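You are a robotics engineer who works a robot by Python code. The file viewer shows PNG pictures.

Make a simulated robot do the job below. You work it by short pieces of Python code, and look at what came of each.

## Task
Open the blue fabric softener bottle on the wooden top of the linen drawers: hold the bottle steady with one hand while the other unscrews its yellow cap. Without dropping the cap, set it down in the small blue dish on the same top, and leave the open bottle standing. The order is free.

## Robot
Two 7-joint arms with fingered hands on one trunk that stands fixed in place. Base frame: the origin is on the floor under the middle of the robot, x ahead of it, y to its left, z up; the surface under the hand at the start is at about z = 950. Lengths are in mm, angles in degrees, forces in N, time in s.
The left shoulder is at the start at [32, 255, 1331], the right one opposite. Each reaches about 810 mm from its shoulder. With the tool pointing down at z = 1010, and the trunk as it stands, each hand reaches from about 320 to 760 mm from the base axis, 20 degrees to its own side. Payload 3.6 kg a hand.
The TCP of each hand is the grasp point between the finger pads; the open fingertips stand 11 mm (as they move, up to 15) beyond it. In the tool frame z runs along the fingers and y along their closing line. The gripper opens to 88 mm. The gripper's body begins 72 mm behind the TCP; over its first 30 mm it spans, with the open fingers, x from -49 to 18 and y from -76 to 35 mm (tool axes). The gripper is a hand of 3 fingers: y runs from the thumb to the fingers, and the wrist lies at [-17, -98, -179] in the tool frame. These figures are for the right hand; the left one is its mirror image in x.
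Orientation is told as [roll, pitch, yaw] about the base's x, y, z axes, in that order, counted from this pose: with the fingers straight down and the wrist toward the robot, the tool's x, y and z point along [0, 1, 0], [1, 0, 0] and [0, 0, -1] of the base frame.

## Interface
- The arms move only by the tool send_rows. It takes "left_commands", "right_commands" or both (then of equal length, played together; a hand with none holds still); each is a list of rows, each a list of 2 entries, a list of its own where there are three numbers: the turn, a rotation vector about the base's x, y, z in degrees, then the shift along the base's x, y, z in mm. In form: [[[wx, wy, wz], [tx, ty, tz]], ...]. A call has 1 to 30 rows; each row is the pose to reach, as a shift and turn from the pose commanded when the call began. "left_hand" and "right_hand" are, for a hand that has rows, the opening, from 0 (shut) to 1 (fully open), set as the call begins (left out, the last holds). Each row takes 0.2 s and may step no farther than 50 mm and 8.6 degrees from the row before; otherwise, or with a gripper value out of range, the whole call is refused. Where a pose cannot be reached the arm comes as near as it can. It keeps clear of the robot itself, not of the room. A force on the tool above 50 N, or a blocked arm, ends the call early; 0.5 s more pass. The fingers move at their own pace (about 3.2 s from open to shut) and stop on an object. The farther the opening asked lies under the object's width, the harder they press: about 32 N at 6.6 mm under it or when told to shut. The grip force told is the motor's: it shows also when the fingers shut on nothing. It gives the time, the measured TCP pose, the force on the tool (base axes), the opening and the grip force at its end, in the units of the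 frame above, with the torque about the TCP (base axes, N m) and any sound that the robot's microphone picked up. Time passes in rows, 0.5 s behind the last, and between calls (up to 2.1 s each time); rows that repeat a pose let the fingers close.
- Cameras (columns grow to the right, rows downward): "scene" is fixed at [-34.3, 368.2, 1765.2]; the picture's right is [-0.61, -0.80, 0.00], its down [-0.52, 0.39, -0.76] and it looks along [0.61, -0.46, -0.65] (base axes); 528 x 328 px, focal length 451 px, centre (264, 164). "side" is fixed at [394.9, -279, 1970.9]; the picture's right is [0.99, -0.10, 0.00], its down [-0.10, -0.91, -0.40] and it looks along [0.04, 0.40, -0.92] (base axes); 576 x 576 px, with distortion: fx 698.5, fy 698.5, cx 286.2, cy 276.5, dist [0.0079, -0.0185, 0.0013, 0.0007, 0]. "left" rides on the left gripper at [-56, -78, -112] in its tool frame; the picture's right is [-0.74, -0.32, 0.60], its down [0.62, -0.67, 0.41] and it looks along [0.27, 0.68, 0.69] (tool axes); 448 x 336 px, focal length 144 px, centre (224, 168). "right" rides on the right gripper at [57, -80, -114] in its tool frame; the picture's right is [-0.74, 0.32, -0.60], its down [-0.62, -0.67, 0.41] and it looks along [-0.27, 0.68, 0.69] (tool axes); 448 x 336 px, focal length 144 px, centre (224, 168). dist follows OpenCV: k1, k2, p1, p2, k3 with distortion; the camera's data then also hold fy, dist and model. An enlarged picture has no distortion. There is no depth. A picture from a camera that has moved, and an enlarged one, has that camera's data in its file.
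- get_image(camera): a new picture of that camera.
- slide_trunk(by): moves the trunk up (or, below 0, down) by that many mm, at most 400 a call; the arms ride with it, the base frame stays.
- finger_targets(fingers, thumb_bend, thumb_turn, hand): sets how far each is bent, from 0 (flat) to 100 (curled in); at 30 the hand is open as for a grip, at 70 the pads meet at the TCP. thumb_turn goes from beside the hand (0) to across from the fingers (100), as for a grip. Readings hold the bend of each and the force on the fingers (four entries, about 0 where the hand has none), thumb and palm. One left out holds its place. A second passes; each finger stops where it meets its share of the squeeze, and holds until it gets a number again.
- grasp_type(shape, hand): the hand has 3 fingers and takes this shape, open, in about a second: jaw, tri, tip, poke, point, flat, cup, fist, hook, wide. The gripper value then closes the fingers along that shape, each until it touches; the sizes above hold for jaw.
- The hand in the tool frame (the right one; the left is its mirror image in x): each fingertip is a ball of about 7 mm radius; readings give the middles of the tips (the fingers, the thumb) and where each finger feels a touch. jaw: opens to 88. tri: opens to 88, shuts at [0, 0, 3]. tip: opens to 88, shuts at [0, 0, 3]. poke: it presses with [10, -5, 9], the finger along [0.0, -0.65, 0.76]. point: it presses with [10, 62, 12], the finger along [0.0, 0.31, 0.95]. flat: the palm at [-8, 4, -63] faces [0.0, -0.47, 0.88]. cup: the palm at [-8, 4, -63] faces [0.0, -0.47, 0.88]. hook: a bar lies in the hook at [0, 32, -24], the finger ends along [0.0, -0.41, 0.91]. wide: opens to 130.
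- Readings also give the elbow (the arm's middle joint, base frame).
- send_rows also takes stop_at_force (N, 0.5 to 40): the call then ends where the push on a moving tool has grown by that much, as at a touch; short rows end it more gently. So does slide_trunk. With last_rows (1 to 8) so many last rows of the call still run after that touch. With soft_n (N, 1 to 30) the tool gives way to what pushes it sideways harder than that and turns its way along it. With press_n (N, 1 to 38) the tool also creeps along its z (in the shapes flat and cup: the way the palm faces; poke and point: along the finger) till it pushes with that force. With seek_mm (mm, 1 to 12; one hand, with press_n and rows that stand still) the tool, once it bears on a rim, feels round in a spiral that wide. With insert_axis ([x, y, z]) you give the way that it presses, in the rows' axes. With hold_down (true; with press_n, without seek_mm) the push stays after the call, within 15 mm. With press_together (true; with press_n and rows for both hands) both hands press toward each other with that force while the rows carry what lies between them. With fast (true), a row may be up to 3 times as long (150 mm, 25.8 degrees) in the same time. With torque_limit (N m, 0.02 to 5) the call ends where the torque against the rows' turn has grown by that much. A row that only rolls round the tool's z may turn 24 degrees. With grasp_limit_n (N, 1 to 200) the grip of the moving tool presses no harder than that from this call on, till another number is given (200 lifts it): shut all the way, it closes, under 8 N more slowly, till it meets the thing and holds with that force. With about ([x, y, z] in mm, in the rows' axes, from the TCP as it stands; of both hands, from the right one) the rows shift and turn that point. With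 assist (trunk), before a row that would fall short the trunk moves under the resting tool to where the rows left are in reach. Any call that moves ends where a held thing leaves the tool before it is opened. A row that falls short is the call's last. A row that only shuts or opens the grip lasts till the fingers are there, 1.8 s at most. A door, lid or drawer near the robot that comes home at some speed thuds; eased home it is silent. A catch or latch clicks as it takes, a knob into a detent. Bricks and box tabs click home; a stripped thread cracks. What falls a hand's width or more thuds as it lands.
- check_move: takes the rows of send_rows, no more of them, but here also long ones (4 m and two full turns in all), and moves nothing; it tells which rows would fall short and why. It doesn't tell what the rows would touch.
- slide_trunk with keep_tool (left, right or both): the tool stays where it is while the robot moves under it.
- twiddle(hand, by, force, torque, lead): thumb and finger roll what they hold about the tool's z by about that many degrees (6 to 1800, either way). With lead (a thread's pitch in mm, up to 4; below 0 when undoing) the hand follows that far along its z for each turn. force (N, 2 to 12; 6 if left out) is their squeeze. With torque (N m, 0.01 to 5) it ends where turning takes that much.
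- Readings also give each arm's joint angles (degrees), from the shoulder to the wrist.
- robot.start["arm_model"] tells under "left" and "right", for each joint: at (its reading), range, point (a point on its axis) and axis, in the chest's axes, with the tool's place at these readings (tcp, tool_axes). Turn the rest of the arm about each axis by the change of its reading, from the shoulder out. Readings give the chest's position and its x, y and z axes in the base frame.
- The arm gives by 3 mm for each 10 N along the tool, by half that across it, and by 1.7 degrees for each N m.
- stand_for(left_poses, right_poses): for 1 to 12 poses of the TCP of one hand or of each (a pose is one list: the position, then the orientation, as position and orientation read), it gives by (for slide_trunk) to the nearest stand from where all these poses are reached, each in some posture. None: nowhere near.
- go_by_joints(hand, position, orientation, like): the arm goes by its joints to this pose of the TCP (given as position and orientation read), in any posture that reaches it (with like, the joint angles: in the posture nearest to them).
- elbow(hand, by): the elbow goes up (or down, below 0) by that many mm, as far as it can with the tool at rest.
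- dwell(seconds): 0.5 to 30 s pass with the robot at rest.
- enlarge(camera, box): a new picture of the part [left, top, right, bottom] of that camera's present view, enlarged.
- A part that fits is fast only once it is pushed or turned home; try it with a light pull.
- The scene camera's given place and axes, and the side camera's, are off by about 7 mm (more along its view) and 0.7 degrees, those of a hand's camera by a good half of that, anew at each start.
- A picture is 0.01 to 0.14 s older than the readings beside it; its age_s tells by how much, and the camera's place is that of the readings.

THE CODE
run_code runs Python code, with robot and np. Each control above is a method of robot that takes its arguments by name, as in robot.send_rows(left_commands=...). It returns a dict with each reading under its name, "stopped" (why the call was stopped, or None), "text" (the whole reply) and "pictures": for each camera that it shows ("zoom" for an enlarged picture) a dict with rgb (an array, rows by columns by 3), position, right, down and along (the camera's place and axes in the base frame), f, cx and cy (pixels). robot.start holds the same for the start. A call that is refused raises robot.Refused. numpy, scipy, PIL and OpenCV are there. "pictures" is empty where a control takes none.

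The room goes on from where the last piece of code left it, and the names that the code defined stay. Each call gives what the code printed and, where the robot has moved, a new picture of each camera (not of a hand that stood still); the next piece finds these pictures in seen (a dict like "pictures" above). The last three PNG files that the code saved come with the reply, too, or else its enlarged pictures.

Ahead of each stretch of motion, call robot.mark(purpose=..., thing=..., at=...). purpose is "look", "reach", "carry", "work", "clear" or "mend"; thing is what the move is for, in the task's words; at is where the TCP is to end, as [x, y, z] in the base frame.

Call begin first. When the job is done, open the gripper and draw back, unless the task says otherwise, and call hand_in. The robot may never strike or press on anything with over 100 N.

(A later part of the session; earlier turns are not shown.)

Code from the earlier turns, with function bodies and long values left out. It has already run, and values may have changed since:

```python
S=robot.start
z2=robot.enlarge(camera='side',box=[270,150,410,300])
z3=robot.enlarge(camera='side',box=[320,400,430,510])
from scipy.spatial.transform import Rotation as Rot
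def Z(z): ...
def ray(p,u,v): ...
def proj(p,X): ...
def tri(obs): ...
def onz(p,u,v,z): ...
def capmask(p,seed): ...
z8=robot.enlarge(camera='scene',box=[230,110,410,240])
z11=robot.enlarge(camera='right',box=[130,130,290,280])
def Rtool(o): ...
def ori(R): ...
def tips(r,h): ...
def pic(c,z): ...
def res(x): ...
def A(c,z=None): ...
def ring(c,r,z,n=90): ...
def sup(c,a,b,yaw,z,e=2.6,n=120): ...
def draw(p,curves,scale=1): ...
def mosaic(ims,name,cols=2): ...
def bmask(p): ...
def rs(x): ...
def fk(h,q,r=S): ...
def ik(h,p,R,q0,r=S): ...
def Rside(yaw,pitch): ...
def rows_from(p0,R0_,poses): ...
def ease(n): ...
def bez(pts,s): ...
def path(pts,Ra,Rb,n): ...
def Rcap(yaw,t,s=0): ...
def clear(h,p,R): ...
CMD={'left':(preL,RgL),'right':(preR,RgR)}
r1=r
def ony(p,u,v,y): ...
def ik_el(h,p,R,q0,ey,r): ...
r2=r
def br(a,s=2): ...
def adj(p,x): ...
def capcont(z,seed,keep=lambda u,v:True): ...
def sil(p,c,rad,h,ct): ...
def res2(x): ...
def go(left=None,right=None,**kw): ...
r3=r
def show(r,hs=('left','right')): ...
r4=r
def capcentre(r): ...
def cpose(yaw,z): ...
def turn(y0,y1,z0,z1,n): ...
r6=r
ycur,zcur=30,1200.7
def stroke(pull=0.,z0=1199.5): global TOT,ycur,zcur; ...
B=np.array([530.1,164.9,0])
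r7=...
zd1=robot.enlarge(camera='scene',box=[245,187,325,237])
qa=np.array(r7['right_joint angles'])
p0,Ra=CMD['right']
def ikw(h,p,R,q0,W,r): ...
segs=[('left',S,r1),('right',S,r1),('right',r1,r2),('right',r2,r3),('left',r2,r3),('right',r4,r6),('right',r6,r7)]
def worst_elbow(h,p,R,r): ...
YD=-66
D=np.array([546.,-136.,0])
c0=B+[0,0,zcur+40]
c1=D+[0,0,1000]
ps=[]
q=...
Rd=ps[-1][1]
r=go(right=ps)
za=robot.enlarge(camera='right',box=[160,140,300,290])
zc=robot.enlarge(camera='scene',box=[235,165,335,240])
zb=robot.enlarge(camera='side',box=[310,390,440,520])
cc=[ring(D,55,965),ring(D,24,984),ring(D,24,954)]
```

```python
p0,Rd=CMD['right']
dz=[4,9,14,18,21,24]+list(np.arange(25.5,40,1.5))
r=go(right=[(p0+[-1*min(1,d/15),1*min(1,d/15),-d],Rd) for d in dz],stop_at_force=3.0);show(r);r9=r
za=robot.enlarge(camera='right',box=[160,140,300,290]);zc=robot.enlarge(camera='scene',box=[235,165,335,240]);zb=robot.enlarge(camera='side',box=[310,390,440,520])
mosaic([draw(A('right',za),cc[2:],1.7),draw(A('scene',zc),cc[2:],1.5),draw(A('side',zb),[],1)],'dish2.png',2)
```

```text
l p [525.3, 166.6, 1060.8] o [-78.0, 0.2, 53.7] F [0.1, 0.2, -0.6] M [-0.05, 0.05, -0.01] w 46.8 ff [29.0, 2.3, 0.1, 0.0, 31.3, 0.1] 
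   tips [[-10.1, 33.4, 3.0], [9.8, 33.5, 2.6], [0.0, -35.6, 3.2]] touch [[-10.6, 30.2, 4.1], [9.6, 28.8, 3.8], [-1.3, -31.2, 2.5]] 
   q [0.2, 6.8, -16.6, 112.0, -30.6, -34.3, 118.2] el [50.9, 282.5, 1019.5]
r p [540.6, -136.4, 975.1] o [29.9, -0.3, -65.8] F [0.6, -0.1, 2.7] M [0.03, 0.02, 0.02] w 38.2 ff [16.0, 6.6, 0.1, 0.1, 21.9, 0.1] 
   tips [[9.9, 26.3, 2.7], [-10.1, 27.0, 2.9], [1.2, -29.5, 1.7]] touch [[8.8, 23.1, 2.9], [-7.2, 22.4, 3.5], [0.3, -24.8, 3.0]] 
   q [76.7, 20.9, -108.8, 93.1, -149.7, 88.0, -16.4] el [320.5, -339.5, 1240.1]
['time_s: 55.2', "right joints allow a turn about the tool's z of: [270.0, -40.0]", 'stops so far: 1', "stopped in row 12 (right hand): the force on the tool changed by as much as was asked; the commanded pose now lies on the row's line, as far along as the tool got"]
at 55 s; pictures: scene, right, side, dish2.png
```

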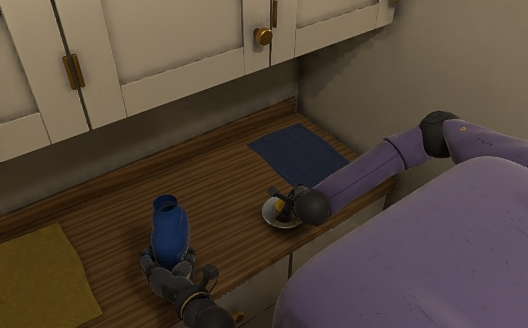

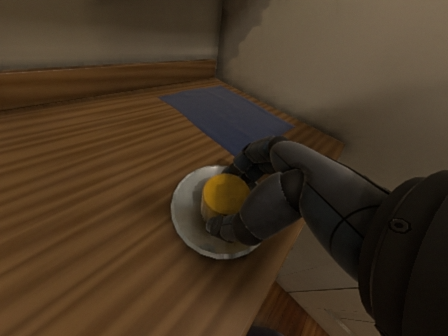

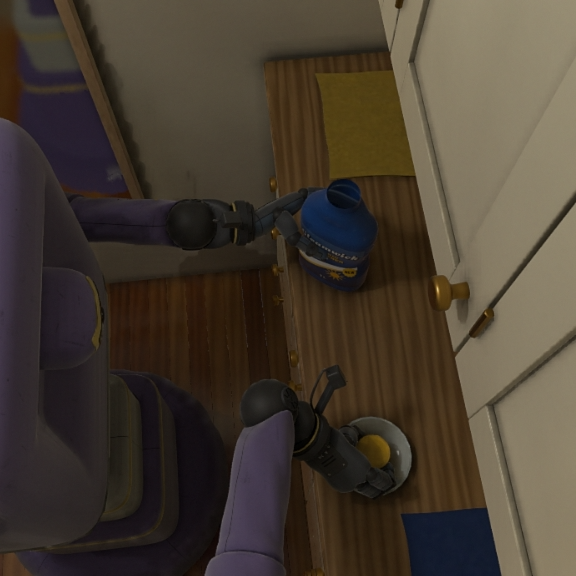

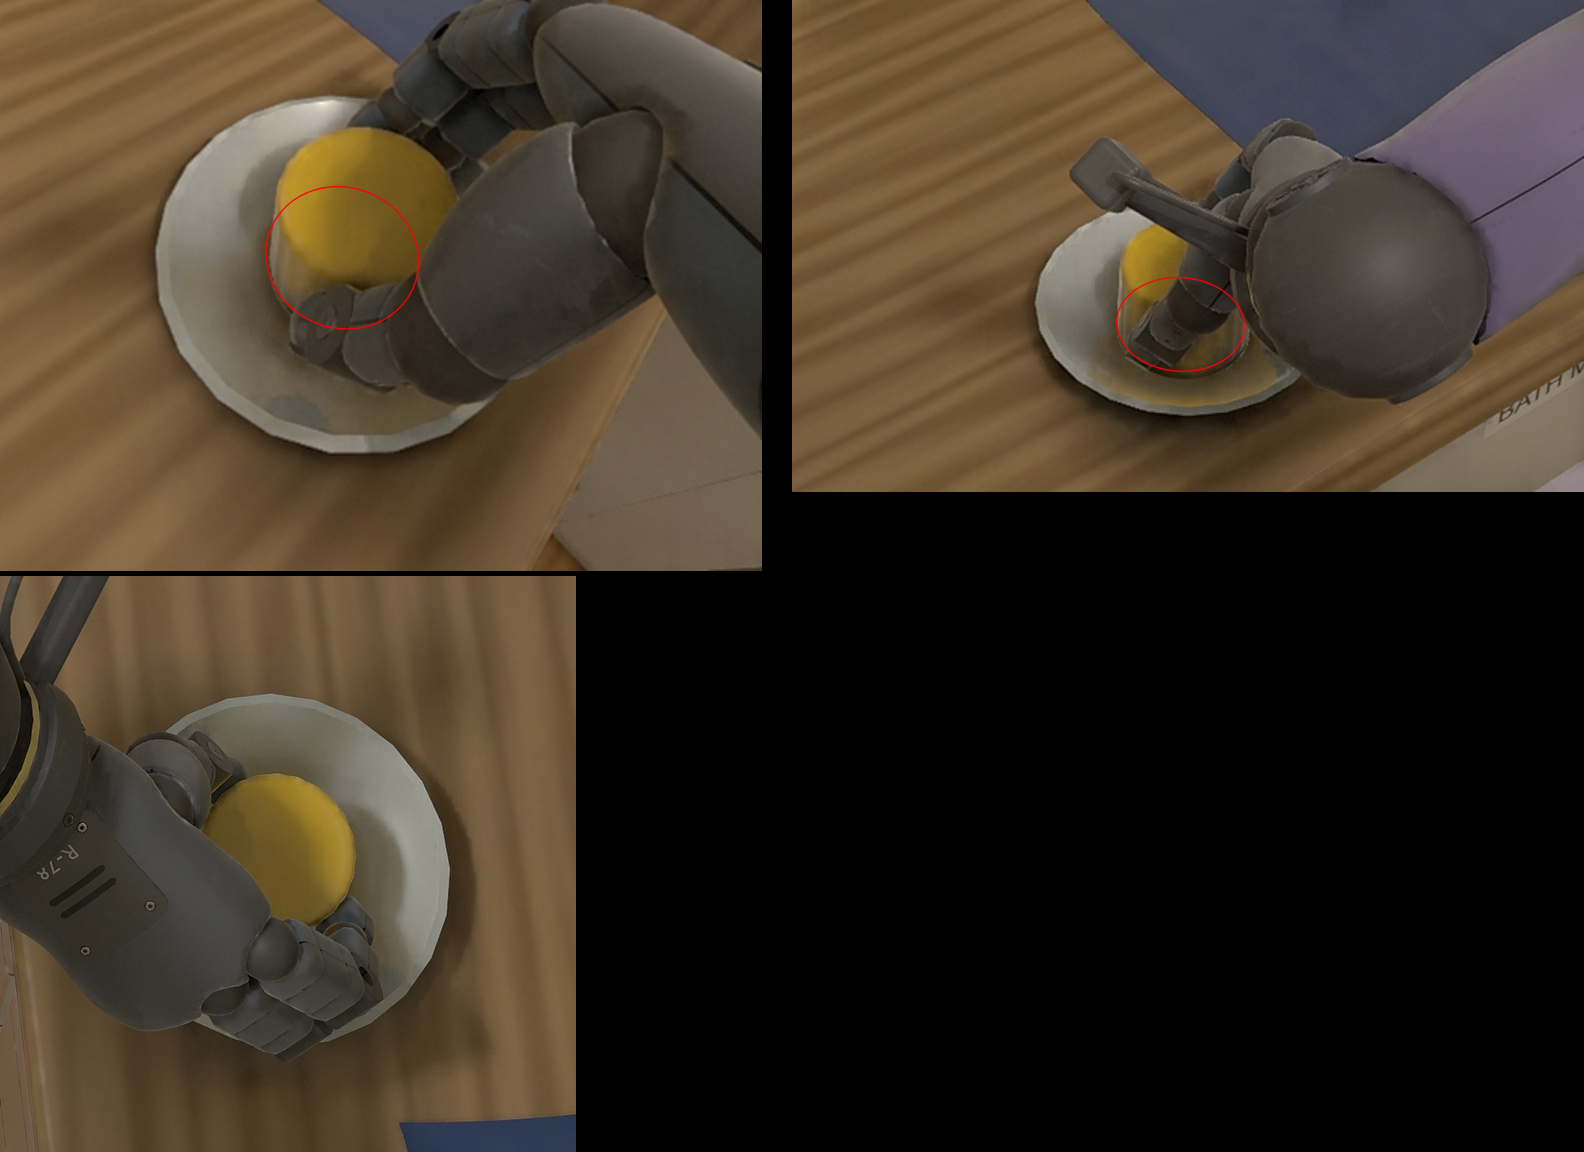

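```python
pl,Rl=CMD['left'];pr,Rr=CMD['right']
endL=pl-110*Rl[:,2];endR=pr+[-10,15,110]
pl_=path([pl,endL],Rl,Rl,10);pr_=path([pr,pr+[0,0,70],endR],Rr,Rr,10)
we=min(worst_elbow('right',p,R,r9) for p,R in pr_);print(we)
ck=robot.check_move(left_commands=rows_from(pl,Rl,pl_),right_commands=rows_from(pr,Rr,pr_))['text'];print(ck)
if we>-380 and ck.startswith('every'):
    robot.mark(purpose='clear',thing='yellow cap and blue fabric softener bottle',at=endR.round(0).tolist())
    r=go(left=[CMD['left']],right=[CMD['right']],left_hand=1.0,right_hand=0.66);show(r)
    if not r['stopped'] and r['left_width']>76 and r['right_width']>53 and max(r['left_finger forces'])<1 and max(r['right_finger forces'])<1.5:
        r=go(left=pl_,right=pr_);show(r)
```

```text
-356.1079434282468
every row is in reach
left fingertips at the last pose, as now bent (base frame): [[462.0, 257.0, 1092.0], [458.0, 259.0, 1072.0], [418.0, 202.0, 1082.0]]
right fingertips at the last pose, as now bent (base frame): [[551.0, -142.0, 1089.0], [535.0, -149.0, 1079.0], [520.0, -93.0, 1085.0]]
l p [525.2, 166.4, 1061.3] o [-78.0, 0.1, 53.7] F [0.3, 0.4, -0.1] M [0.01, 0.0, 0.0] w 87.1 ff [0.0, 0.0, 0.0, 0.0, 0.0, 0.0] 
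   tips [[-9.1, 50.9, 3.8], [10.5, 50.7, 4.2], [-0.5, -51.9, 1.1]] touch None 
   q [0.2, 6.8, -16.6, 112.0, -30.7, -34.2, 118.2] el [52.4, 282.5, 1019.5]
r p [540.4, -136.5, 975.1] o [30.0, -0.3, -65.7] F [-0.2, 0.6, 0.9] M [0.02, 0.0, -0.01] w 58.4 ff [0.0, 1.2, 0.0, 0.0, 0.8, 0.0] 
   tips [[10.3, 36.0, 4.1], [-10.1, 35.9, 3.4], [0.4, -37.7, 3.2]] touch [None, [-13.7, 38.6, 10.7], [-5.6, -40.5, 11.0]] 
   q [76.7, 20.9, -108.9, 93.1, -149.7, 88.0, -16.4] el [320.5, -339.5, 1240.1]
['time_s: 56.8', "left joints allow a turn about the tool's z of: [30.0, -50.0]", "right joints allow a turn about the tool's z of: [270.0, -40.0]", 'stops so far: 1']
l p [437.0, 231.8, 1083.4] o [-78.0, 0.1, 53.7] F [0.2, -0.4, 0.3] M [-0.03, 0.01, 0.0] w 87.1 ff [0.0, 0.1, 0.1, 0.0, 0.0, 0.0] 
   tips [[-9.1, 50.9, 3.8], [10.5, 50.7, 4.2], [0.2, -50.7, 0.4]] touch None 
   q [-16.3, 19.0, -10.1, 131.1, -24.4, -35.6, 120.6] el [-32.6, 349.9, 1039.2]
r p [530.4, -121.0, 1086.7] o [29.9, -0.3, -65.6] F [0.0, 0.1, 0.2] M [0.02, 0.0, 0.02] w 59.1 ff [0.1, 0.0, 0.0, 0.1, 0.0, 0.0] 
   tips [[10.3, 36.0, 4.1], [-10.1, 35.9, 3.4], [0.0, -37.8, 2.9]] touch None 
   q [87.0, 22.7, -102.0, 104.2, -139.7, 98.8, -20.1] el [329.6, -347.7, 1303.1]
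['time_s: 59.3', "left joints allow a turn about the tool's z of: [300.0, -120.0]", "right joints allow a turn about the tool's z of: [270.0, -50.0]", 'stops so far: 1']
at 59 s; pictures: scene, right, left, side
```

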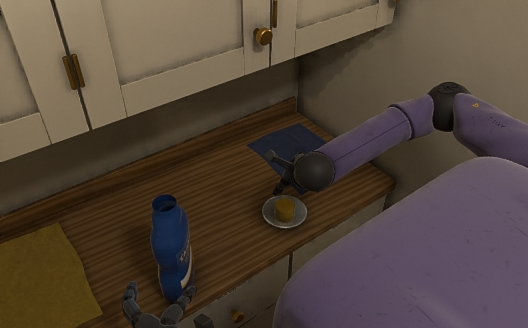

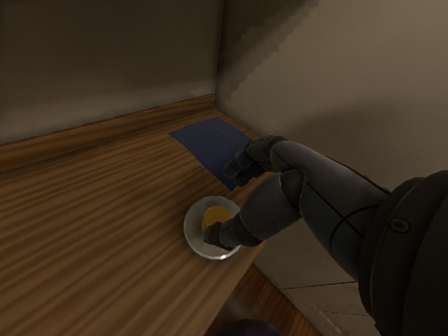

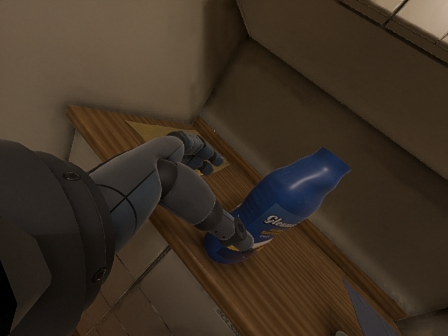

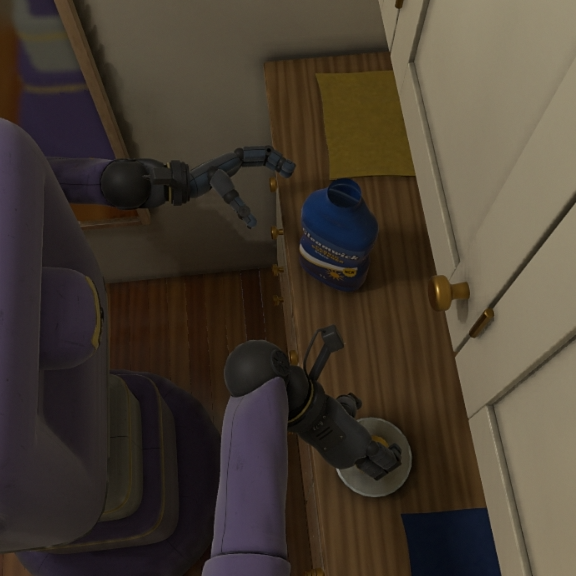

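```python
e1=robot.enlarge(camera='scene',box=[230,110,410,240]);e2=robot.enlarge(camera='side',box=[270,150,410,300])
mosaic([br(Z(z)['rgb'],1.2) for z in (z8,e1,z2,e2)],'end.png')
print(clear('left',*CMD['left']).round(0))
```

```text
[275. 438. 100.  59.]
at 59 s; pictures: end.png
```

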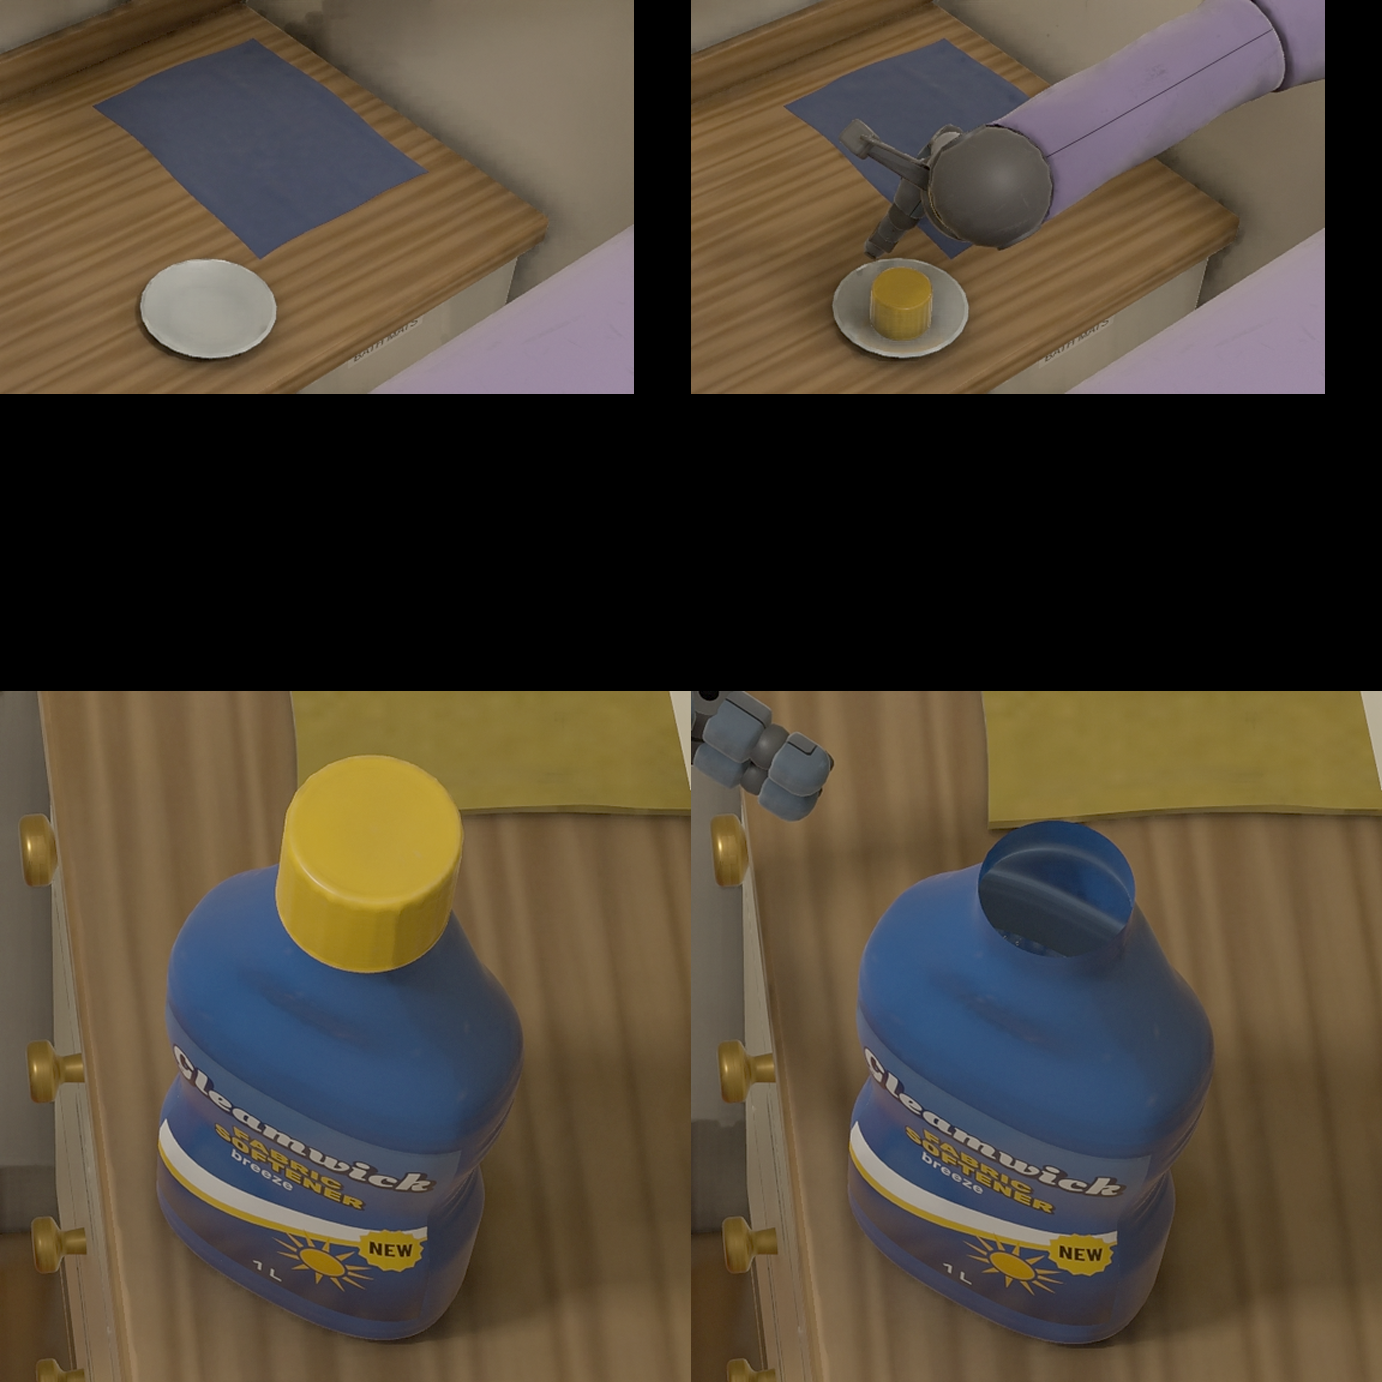

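View /workdir/runs/start0/end.png

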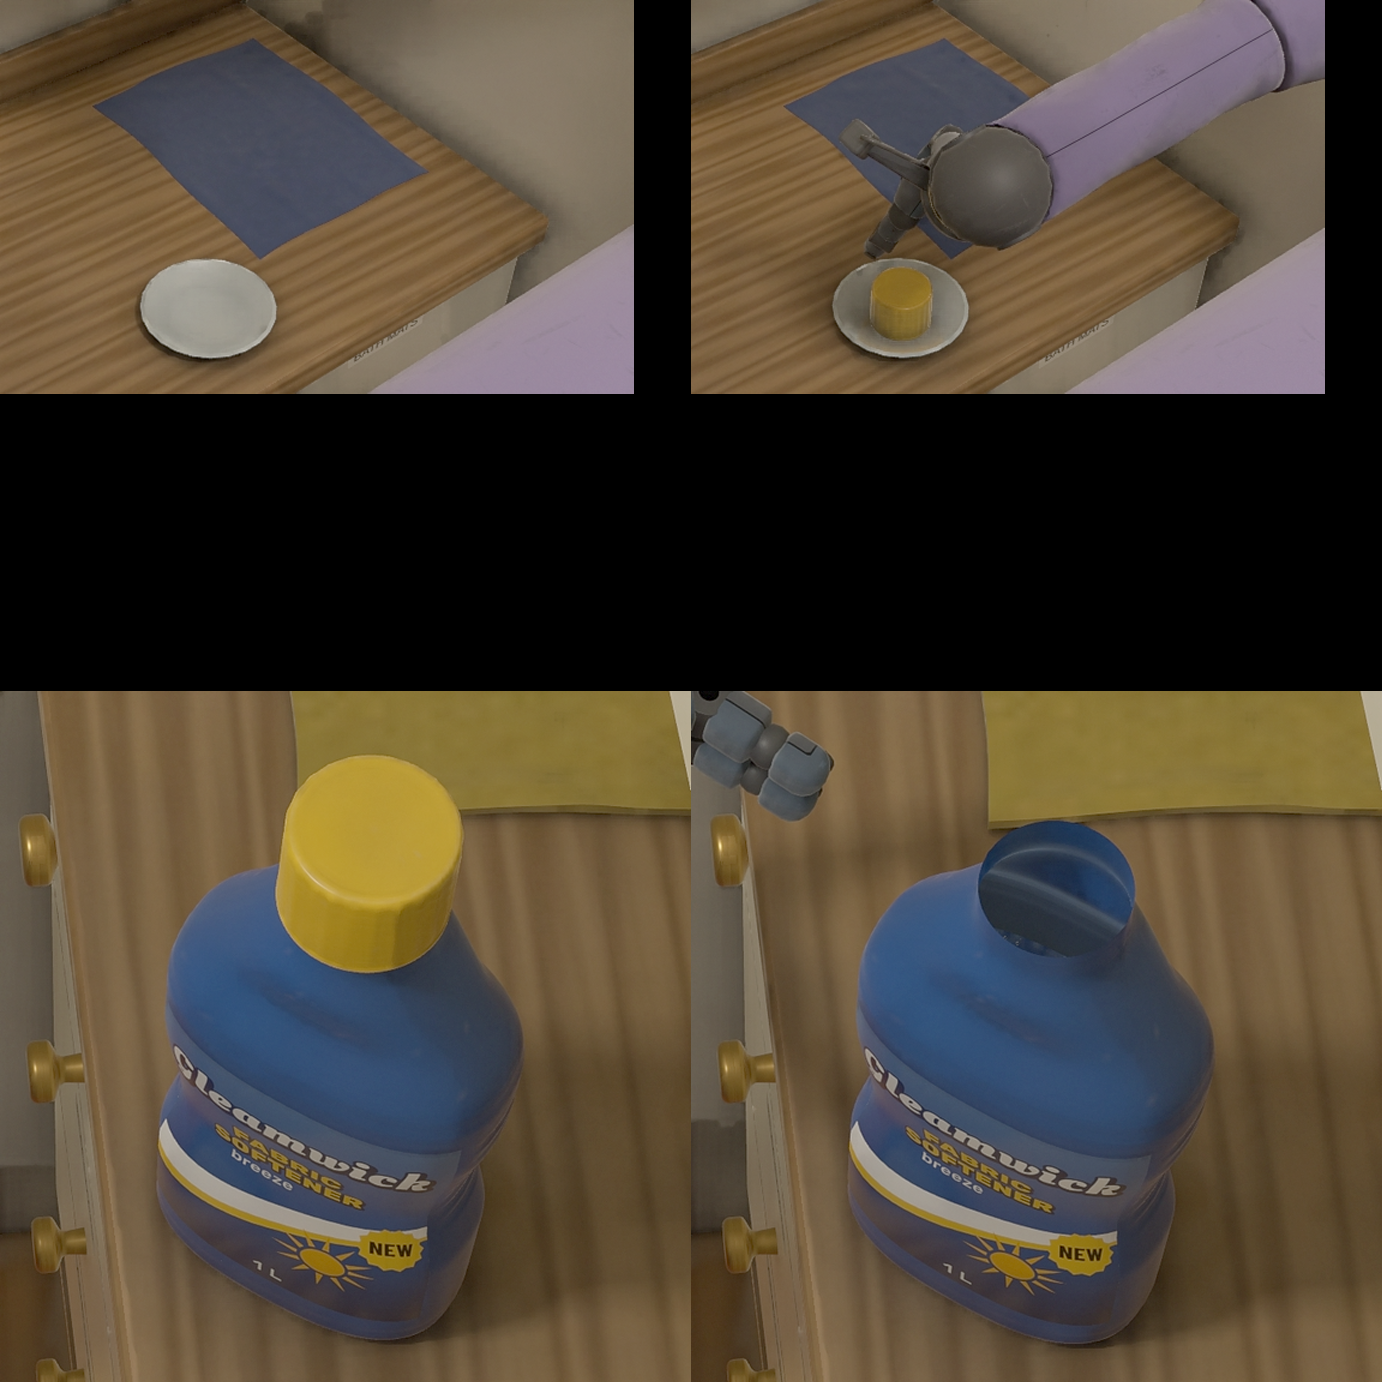

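Request:
hand_in()

```text
Handed in.
```

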